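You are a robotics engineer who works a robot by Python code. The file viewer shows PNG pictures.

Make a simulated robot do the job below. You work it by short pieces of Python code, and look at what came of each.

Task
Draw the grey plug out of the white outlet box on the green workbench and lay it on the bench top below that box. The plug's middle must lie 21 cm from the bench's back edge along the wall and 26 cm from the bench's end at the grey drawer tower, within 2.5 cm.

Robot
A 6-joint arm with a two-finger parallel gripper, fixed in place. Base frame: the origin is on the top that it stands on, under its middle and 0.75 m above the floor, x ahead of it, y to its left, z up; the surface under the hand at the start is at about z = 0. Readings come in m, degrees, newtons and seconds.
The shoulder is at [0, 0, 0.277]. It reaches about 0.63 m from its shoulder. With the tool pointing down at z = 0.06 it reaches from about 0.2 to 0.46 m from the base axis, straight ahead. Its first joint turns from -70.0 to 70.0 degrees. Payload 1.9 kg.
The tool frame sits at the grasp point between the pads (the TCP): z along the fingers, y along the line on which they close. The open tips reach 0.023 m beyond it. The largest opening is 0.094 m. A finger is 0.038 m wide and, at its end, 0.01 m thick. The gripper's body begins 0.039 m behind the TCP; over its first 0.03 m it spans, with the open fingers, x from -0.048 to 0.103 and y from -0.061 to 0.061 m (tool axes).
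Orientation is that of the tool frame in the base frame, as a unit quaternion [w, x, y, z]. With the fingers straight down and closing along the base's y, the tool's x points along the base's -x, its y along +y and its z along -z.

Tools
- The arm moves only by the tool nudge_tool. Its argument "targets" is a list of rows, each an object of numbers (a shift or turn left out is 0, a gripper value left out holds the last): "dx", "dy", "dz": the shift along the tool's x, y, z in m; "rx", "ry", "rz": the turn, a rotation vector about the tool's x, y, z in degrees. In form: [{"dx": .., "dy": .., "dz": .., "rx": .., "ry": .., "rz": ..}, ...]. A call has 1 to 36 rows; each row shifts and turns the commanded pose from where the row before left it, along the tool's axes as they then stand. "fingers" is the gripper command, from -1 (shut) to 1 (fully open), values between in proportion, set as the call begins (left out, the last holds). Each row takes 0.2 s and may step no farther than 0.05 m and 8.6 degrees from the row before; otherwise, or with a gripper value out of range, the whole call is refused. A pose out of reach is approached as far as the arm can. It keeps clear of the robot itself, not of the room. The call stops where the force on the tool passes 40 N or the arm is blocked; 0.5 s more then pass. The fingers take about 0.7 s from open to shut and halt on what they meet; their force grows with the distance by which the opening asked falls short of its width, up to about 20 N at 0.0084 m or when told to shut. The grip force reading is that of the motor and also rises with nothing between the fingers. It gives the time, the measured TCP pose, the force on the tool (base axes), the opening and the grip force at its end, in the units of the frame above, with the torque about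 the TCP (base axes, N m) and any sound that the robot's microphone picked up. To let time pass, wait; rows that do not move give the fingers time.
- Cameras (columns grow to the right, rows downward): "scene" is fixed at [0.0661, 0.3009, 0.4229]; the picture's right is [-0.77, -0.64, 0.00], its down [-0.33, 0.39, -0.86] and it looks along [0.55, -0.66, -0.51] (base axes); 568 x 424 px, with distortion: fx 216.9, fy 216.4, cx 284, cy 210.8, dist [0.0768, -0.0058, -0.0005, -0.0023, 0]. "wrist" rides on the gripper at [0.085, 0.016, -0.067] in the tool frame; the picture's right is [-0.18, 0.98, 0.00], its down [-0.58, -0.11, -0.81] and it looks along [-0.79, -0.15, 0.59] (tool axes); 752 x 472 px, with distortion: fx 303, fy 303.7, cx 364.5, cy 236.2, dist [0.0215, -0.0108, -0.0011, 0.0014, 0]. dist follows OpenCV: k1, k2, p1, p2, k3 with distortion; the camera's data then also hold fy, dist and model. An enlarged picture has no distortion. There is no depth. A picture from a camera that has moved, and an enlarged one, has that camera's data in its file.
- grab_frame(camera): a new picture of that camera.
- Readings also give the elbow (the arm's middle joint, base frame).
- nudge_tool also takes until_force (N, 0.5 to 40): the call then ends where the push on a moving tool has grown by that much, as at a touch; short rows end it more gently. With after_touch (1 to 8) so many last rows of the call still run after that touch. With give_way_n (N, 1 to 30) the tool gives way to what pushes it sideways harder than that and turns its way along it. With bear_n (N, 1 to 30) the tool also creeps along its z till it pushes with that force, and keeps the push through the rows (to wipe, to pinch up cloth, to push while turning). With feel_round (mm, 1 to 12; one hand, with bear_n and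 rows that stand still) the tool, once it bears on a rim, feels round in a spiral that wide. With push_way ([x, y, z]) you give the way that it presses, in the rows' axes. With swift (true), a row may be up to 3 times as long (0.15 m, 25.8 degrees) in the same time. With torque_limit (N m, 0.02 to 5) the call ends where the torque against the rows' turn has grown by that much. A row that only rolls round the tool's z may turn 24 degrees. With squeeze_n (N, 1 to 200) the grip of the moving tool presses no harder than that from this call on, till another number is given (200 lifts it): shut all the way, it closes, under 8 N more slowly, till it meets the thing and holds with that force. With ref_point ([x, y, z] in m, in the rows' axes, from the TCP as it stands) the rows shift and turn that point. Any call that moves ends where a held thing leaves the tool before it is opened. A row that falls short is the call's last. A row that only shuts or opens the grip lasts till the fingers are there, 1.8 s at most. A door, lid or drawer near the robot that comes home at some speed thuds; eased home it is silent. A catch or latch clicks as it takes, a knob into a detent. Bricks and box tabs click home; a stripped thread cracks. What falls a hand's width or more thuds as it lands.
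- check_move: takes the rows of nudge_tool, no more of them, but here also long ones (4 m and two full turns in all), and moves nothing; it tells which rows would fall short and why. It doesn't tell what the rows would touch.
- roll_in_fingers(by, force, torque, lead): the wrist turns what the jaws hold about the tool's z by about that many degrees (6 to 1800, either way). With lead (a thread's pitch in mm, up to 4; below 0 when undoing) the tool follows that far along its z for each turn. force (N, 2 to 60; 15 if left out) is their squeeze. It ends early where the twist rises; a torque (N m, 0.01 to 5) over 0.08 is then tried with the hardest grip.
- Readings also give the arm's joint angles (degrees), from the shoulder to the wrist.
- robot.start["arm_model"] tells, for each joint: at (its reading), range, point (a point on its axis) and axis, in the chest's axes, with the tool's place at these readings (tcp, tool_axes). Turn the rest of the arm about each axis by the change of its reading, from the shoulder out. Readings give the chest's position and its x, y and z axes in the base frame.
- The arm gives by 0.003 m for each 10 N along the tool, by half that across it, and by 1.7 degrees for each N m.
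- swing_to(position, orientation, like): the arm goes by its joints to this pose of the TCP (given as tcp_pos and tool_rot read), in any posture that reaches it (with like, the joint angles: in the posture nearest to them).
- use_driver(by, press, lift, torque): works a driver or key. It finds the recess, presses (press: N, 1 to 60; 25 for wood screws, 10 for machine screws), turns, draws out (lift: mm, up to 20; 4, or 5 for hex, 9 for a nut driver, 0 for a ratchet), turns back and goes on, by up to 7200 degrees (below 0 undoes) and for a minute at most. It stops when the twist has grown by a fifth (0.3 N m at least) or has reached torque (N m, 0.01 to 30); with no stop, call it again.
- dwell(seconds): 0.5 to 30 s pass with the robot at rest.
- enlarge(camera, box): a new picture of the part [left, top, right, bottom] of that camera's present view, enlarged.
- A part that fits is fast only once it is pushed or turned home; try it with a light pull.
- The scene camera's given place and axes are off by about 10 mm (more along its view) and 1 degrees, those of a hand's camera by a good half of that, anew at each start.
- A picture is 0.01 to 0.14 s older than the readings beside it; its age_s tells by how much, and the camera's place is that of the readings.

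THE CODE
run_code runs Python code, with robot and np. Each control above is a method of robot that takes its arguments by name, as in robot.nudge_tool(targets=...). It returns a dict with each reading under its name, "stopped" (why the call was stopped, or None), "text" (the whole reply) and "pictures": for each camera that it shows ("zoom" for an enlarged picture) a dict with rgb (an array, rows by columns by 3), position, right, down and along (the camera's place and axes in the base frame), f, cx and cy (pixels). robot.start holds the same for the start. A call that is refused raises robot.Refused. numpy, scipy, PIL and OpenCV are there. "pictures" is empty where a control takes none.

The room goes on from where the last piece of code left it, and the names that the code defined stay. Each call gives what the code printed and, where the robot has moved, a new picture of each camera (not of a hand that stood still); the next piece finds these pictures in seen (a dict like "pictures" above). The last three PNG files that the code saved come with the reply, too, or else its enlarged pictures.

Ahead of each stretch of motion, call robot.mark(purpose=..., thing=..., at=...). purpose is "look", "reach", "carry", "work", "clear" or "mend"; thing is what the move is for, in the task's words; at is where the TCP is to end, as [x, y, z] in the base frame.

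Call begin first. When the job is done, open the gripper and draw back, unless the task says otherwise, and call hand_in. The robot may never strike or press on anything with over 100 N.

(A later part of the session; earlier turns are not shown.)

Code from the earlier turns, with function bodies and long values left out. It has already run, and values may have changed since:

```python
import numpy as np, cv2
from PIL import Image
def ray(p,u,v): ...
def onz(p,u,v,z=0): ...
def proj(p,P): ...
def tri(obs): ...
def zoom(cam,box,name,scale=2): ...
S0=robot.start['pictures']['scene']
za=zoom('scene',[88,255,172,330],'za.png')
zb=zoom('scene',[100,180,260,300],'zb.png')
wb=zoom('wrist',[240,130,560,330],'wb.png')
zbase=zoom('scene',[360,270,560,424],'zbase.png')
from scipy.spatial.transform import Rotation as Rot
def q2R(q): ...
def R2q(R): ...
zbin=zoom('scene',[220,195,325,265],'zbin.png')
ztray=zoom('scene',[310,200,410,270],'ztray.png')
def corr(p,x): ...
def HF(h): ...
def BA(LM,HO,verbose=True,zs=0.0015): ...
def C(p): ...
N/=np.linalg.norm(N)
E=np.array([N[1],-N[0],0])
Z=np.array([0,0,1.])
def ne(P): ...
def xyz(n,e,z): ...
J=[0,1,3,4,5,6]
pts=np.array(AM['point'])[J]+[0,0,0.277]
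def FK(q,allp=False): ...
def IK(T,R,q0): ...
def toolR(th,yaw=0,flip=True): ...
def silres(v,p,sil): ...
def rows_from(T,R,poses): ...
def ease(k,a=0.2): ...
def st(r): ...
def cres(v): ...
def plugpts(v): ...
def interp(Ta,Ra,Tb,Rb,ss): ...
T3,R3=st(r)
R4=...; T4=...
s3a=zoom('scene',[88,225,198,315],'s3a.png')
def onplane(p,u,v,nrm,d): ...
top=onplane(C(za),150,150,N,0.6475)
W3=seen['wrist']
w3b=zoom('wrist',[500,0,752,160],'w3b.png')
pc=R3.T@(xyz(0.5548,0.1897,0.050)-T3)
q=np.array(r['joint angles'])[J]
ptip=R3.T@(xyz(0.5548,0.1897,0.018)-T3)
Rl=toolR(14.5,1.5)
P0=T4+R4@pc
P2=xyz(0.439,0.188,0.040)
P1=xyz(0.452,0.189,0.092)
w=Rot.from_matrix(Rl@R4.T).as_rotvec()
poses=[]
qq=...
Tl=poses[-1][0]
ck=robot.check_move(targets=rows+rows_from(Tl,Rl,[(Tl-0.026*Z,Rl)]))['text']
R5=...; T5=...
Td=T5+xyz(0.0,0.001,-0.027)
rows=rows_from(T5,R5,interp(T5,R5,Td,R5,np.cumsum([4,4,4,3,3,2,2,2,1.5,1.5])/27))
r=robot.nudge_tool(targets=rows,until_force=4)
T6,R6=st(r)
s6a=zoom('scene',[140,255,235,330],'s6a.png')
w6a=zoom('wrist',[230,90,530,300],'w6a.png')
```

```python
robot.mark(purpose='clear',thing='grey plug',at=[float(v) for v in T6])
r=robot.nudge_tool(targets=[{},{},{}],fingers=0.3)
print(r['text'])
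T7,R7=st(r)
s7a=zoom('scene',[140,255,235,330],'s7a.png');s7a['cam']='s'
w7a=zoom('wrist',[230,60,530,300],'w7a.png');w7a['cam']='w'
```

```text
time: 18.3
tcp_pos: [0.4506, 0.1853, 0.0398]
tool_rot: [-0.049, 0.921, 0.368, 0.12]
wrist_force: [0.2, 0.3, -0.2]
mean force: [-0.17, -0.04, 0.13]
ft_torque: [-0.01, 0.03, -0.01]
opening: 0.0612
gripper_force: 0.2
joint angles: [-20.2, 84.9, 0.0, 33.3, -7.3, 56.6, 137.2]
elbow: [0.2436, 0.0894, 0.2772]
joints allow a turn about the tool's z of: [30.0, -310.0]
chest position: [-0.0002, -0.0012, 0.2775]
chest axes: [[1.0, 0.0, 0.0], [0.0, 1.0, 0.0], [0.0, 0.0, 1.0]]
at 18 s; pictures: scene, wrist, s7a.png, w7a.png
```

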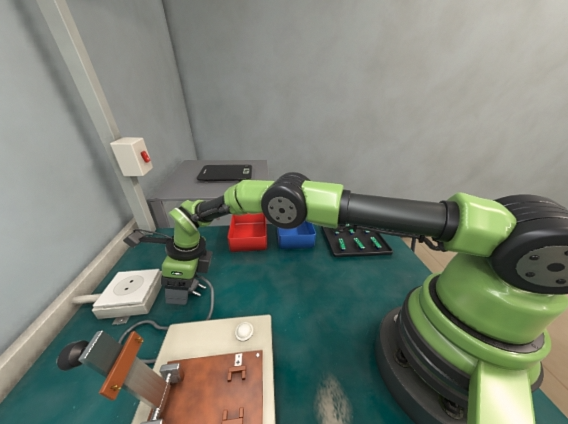

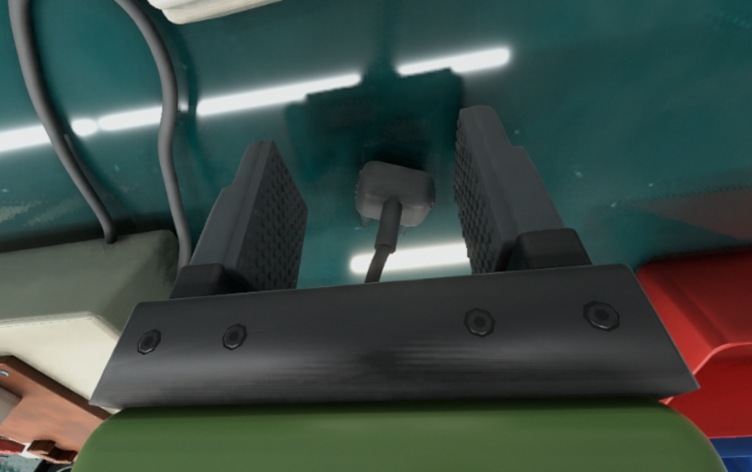

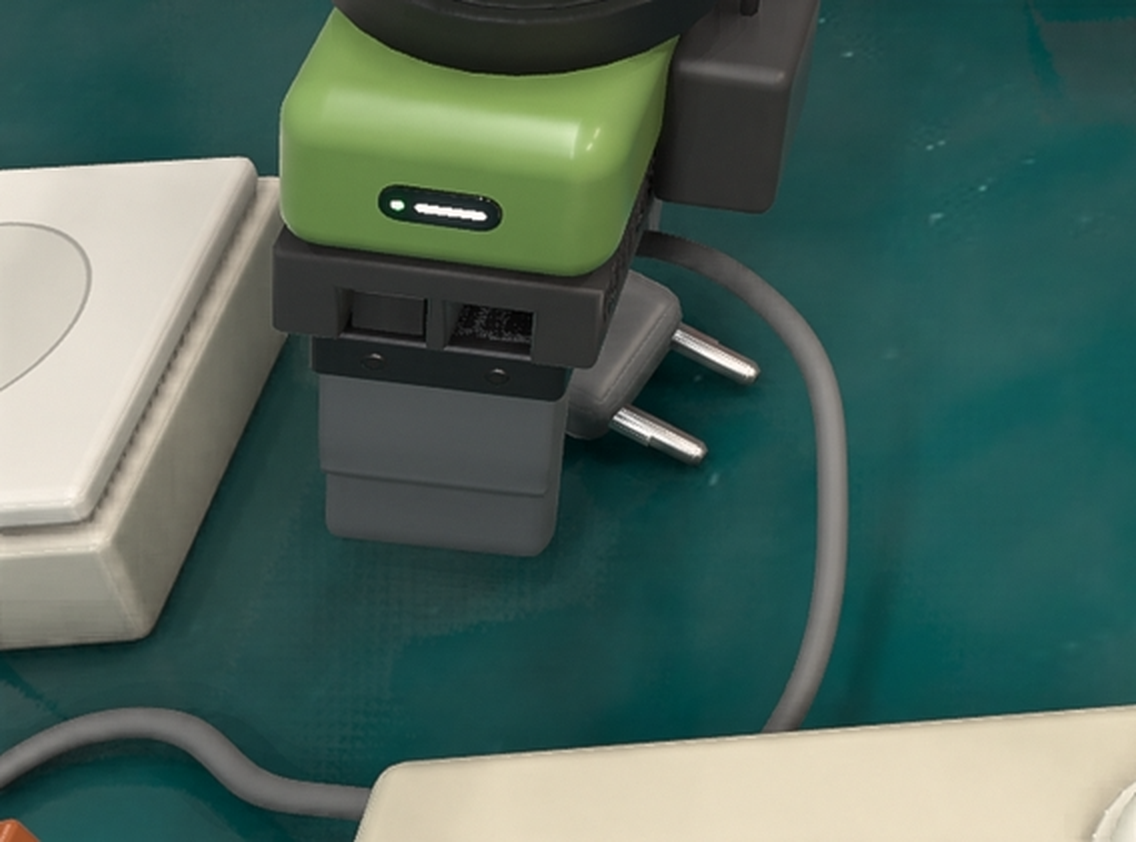

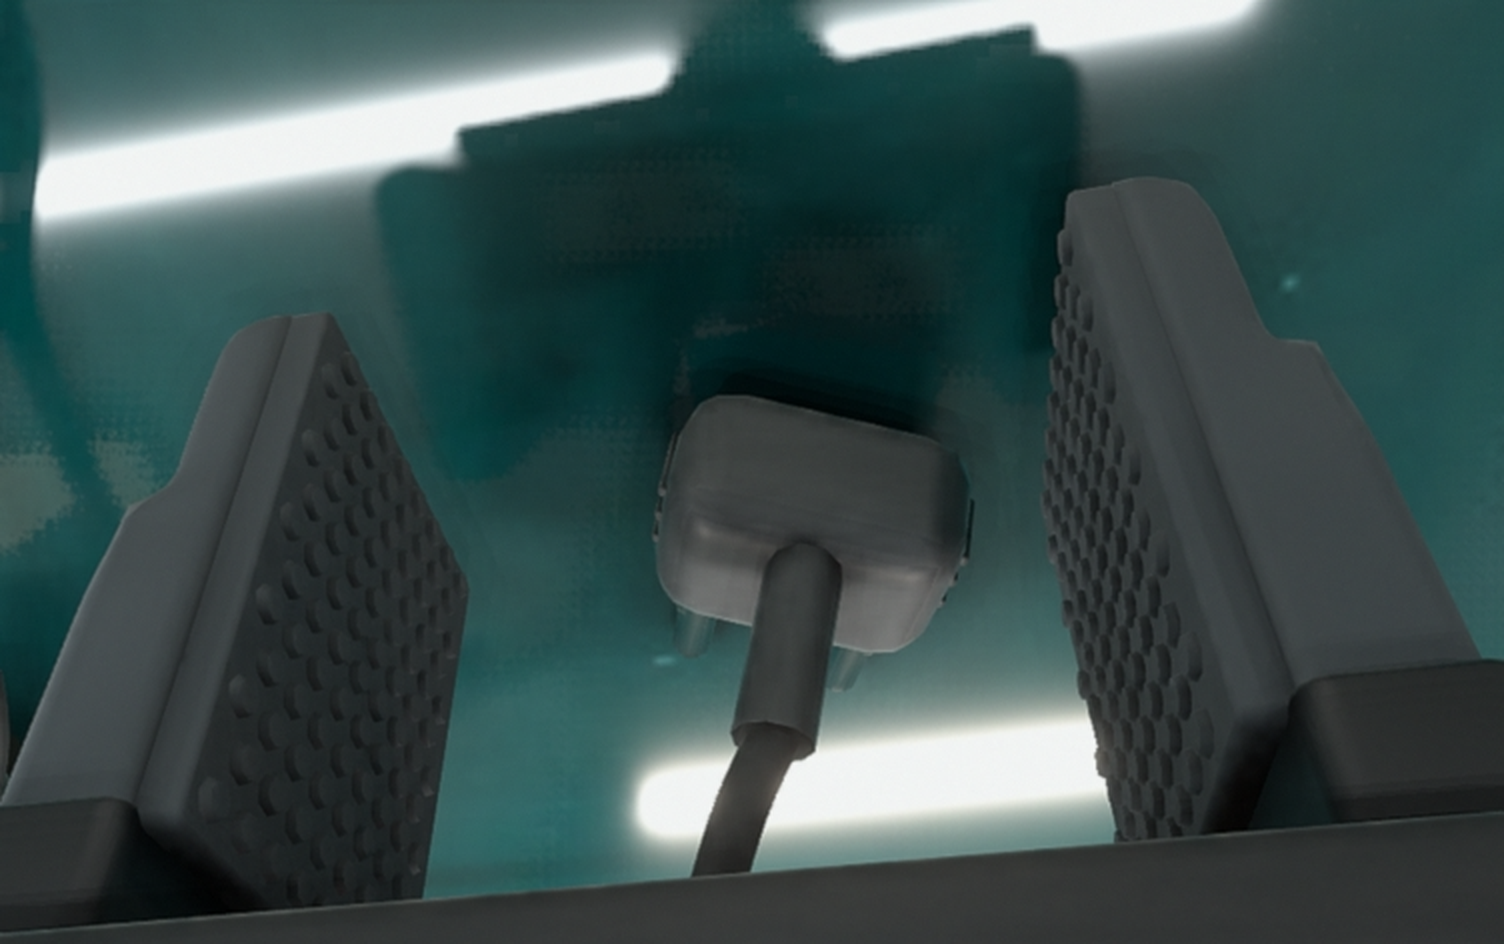

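```python
a=tri([(C(w7a),690,650),(C(s7a),702,455)]);b=tri([(C(w7a),845,685),(C(s7a),755,374)])
print('tips',ne(a[0]),a[1],ne(b[0]),b[1])
Pm=onz(C(w7a),812,522,0.011);print('middle',ne(Pm),'from back',0.6475-Pm@N,'from end',0.448-Pm@E)
if abs(0.6475-Pm@N-0.21)<0.014 and abs(0.448-Pm@E-0.26)<0.014:
    Ta=T7+xyz(-0.05,0.005,0.15);Tb=T7+xyz(0.005,0,0.08)
    poses=[((1-s)**2*T7+2*s*(1-s)*Tb+s*s*Ta,R7) for s in ease(9,0.35)]
    rows=rows_from(T7,R7,poses)
    ck=robot.check_move(targets=rows)['text'];print(ck)
    if 'every row is in reach' in ck:
        robot.mark(purpose='clear',thing='grey plug',at=[float(v) for v in Ta])
        r=robot.nudge_tool(targets=rows,fingers=1)
        print(r['text'])
        s8a=zoom('scene',[140,255,235,330],'s8a.png');s8a['cam']='s'
        w8a=zoom('wrist',[200,0,520,200],'w8a.png');w8a['cam']='w'
```

```text
tips [0.4172 0.1773 0.0025] [0.00019496839258943224, 0.00019496839258946122] [0.4102 0.1957 0.0041] [0.0005862090843334276, 0.0005862090843333283]
middle [0.4381 0.1957 0.011 ] from back 0.20936579563063107 from end 0.2523428851945292
every row is in reach
time: 20.7
tcp_pos: [0.4197, 0.1459, 0.1894]
tool_rot: [-0.049, 0.921, 0.368, 0.12]
wrist_force: [-1.0, -0.7, -0.4]
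ft_torque: [0.0, 0.01, -0.03]
opening: 0.094
gripper_force: 0.0
joint angles: [-16.8, 50.7, 0.0, 66.2, -7.1, 58.6, 132.8]
elbow: [0.2035, 0.0623, 0.4201]
joints allow a turn about the tool's z of: [40.0, -300.0]
chest position: [-0.0002, -0.0012, 0.2775]
chest axes: [[1.0, 0.0, 0.0], [0.0, 1.0, 0.0], [0.0, 0.0, 1.0]]
at 21 s; pictures: scene, wrist, s8a.png, w8a.png
```

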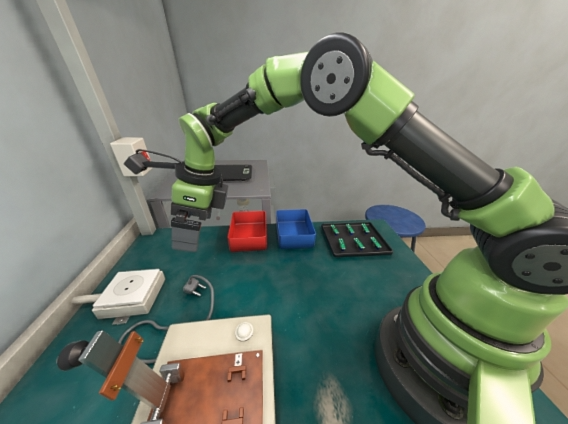

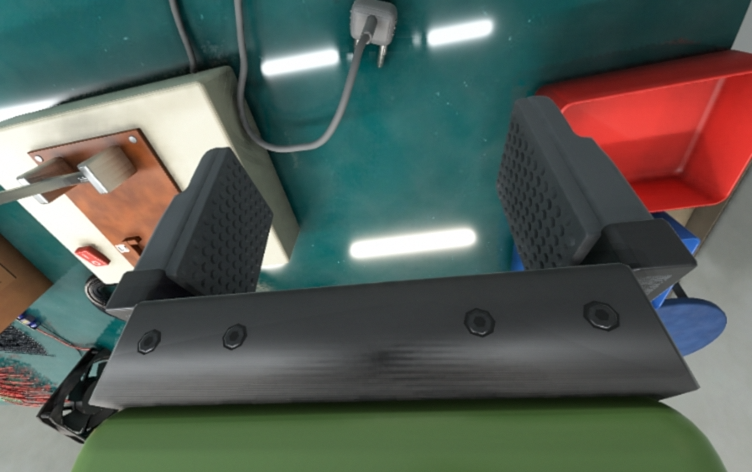

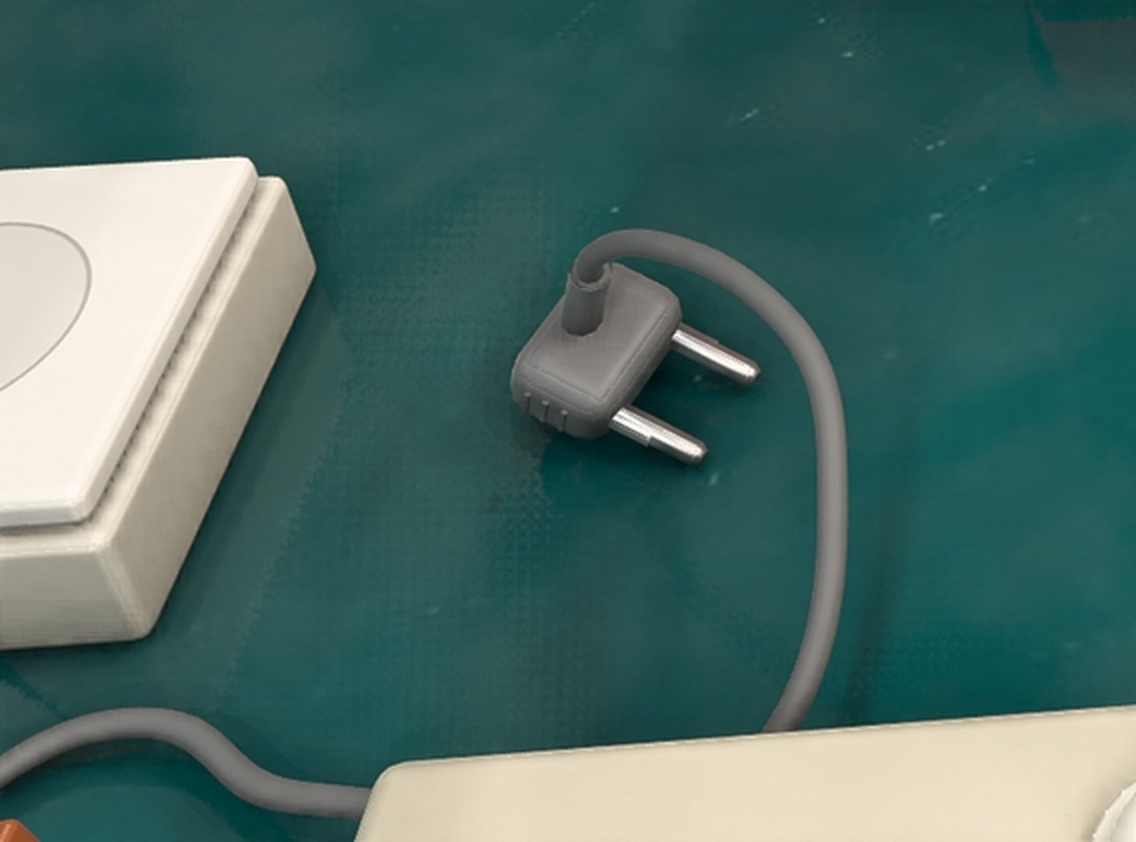

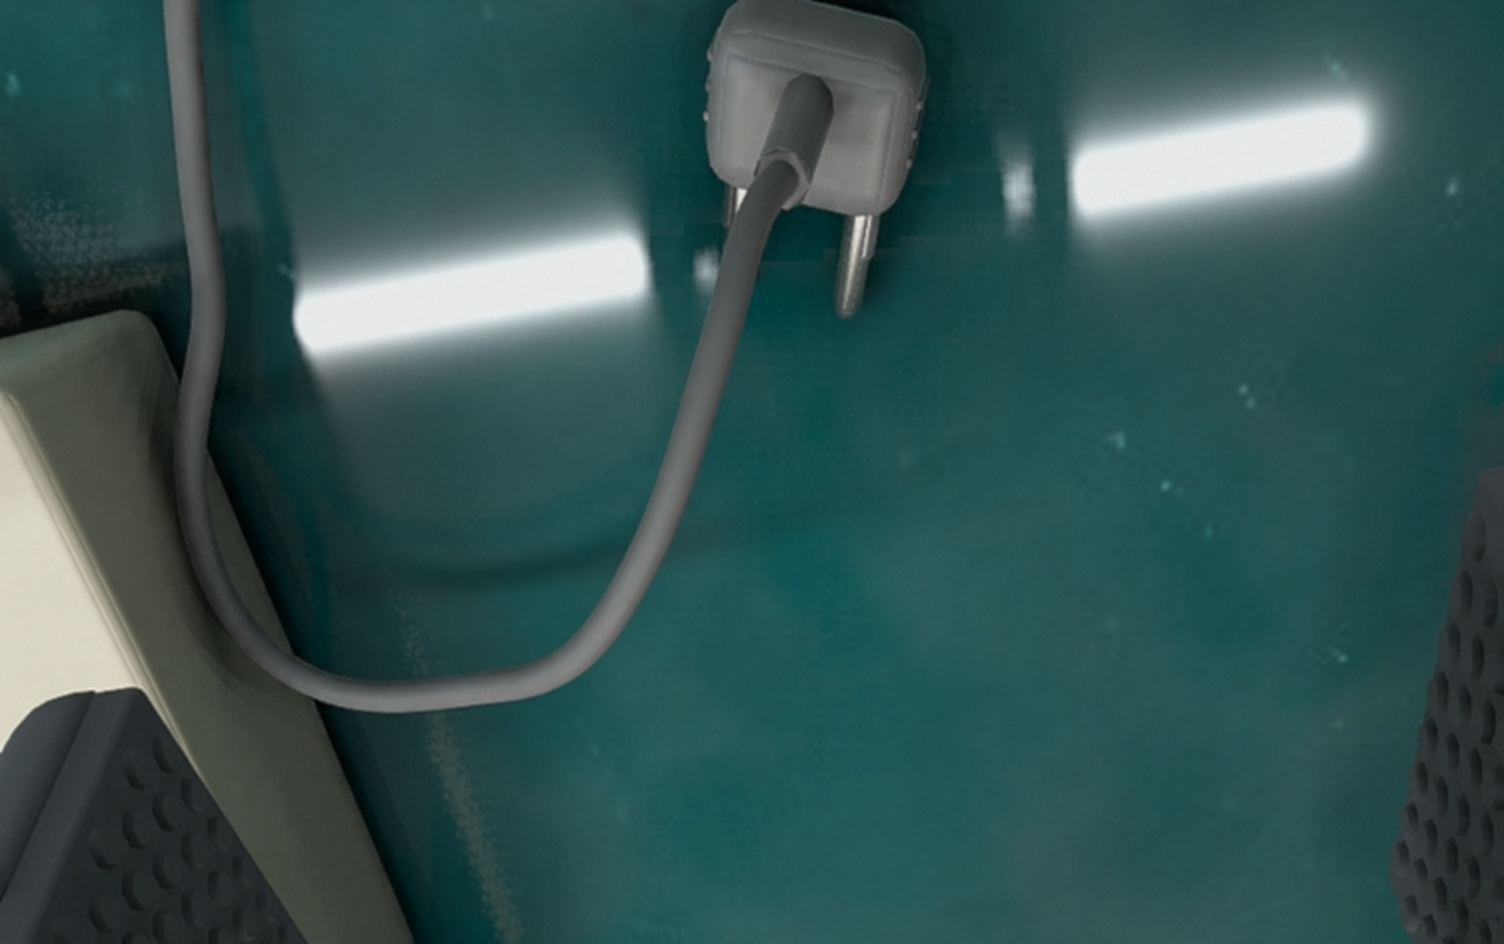

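```python
P,res=tri([(C(w8a),813,92),(C(s8a),592,355),(C(w7a),812,522)]);print(ne(P),res,'from back',0.6475-P@N,'from end',0.448-P@E)
Pm=onz(C(s8a),595,352,0.011);print(ne(Pm),0.6475-Pm@N,0.448-Pm@E)
a=np.hstack([S0['rgb'][120:,:430],seen['scene']['rgb'][120:,:430]])
Image.fromarray(a).resize((a.shape[1]*2,a.shape[0]*2),Image.LANCZOS).save('cmp.png')
```

```text
[0.4408 0.1957 0.0132] [0.0009749909627119702, 0.0008820779024091064, 0.0011664270291937258] from back 0.20667770283710862 from end 0.2523097490066629
[0.4413 0.1972 0.011 ] 0.2061822499606249 0.2507928279256628
at 21 s; pictures: cmp.png
```

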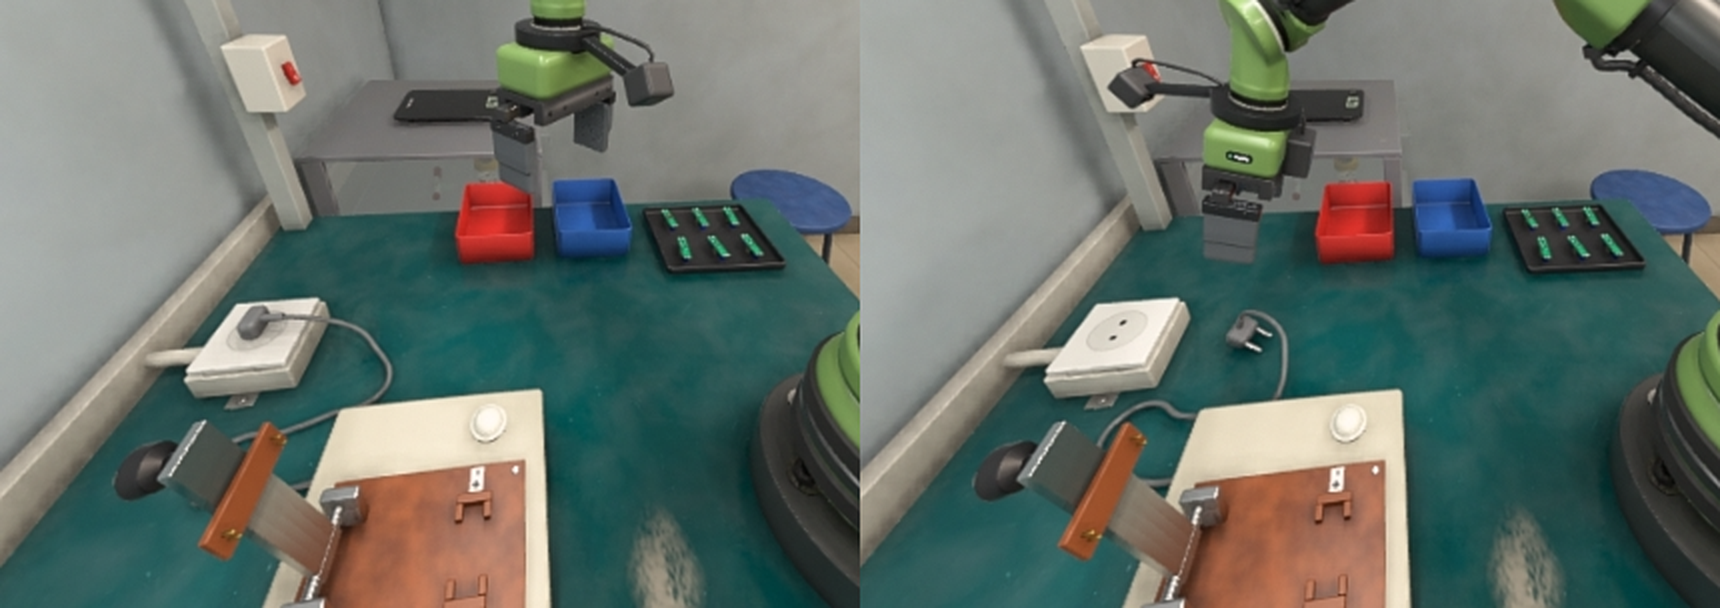

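Request:
hand_in()

```text
Handed in.
```

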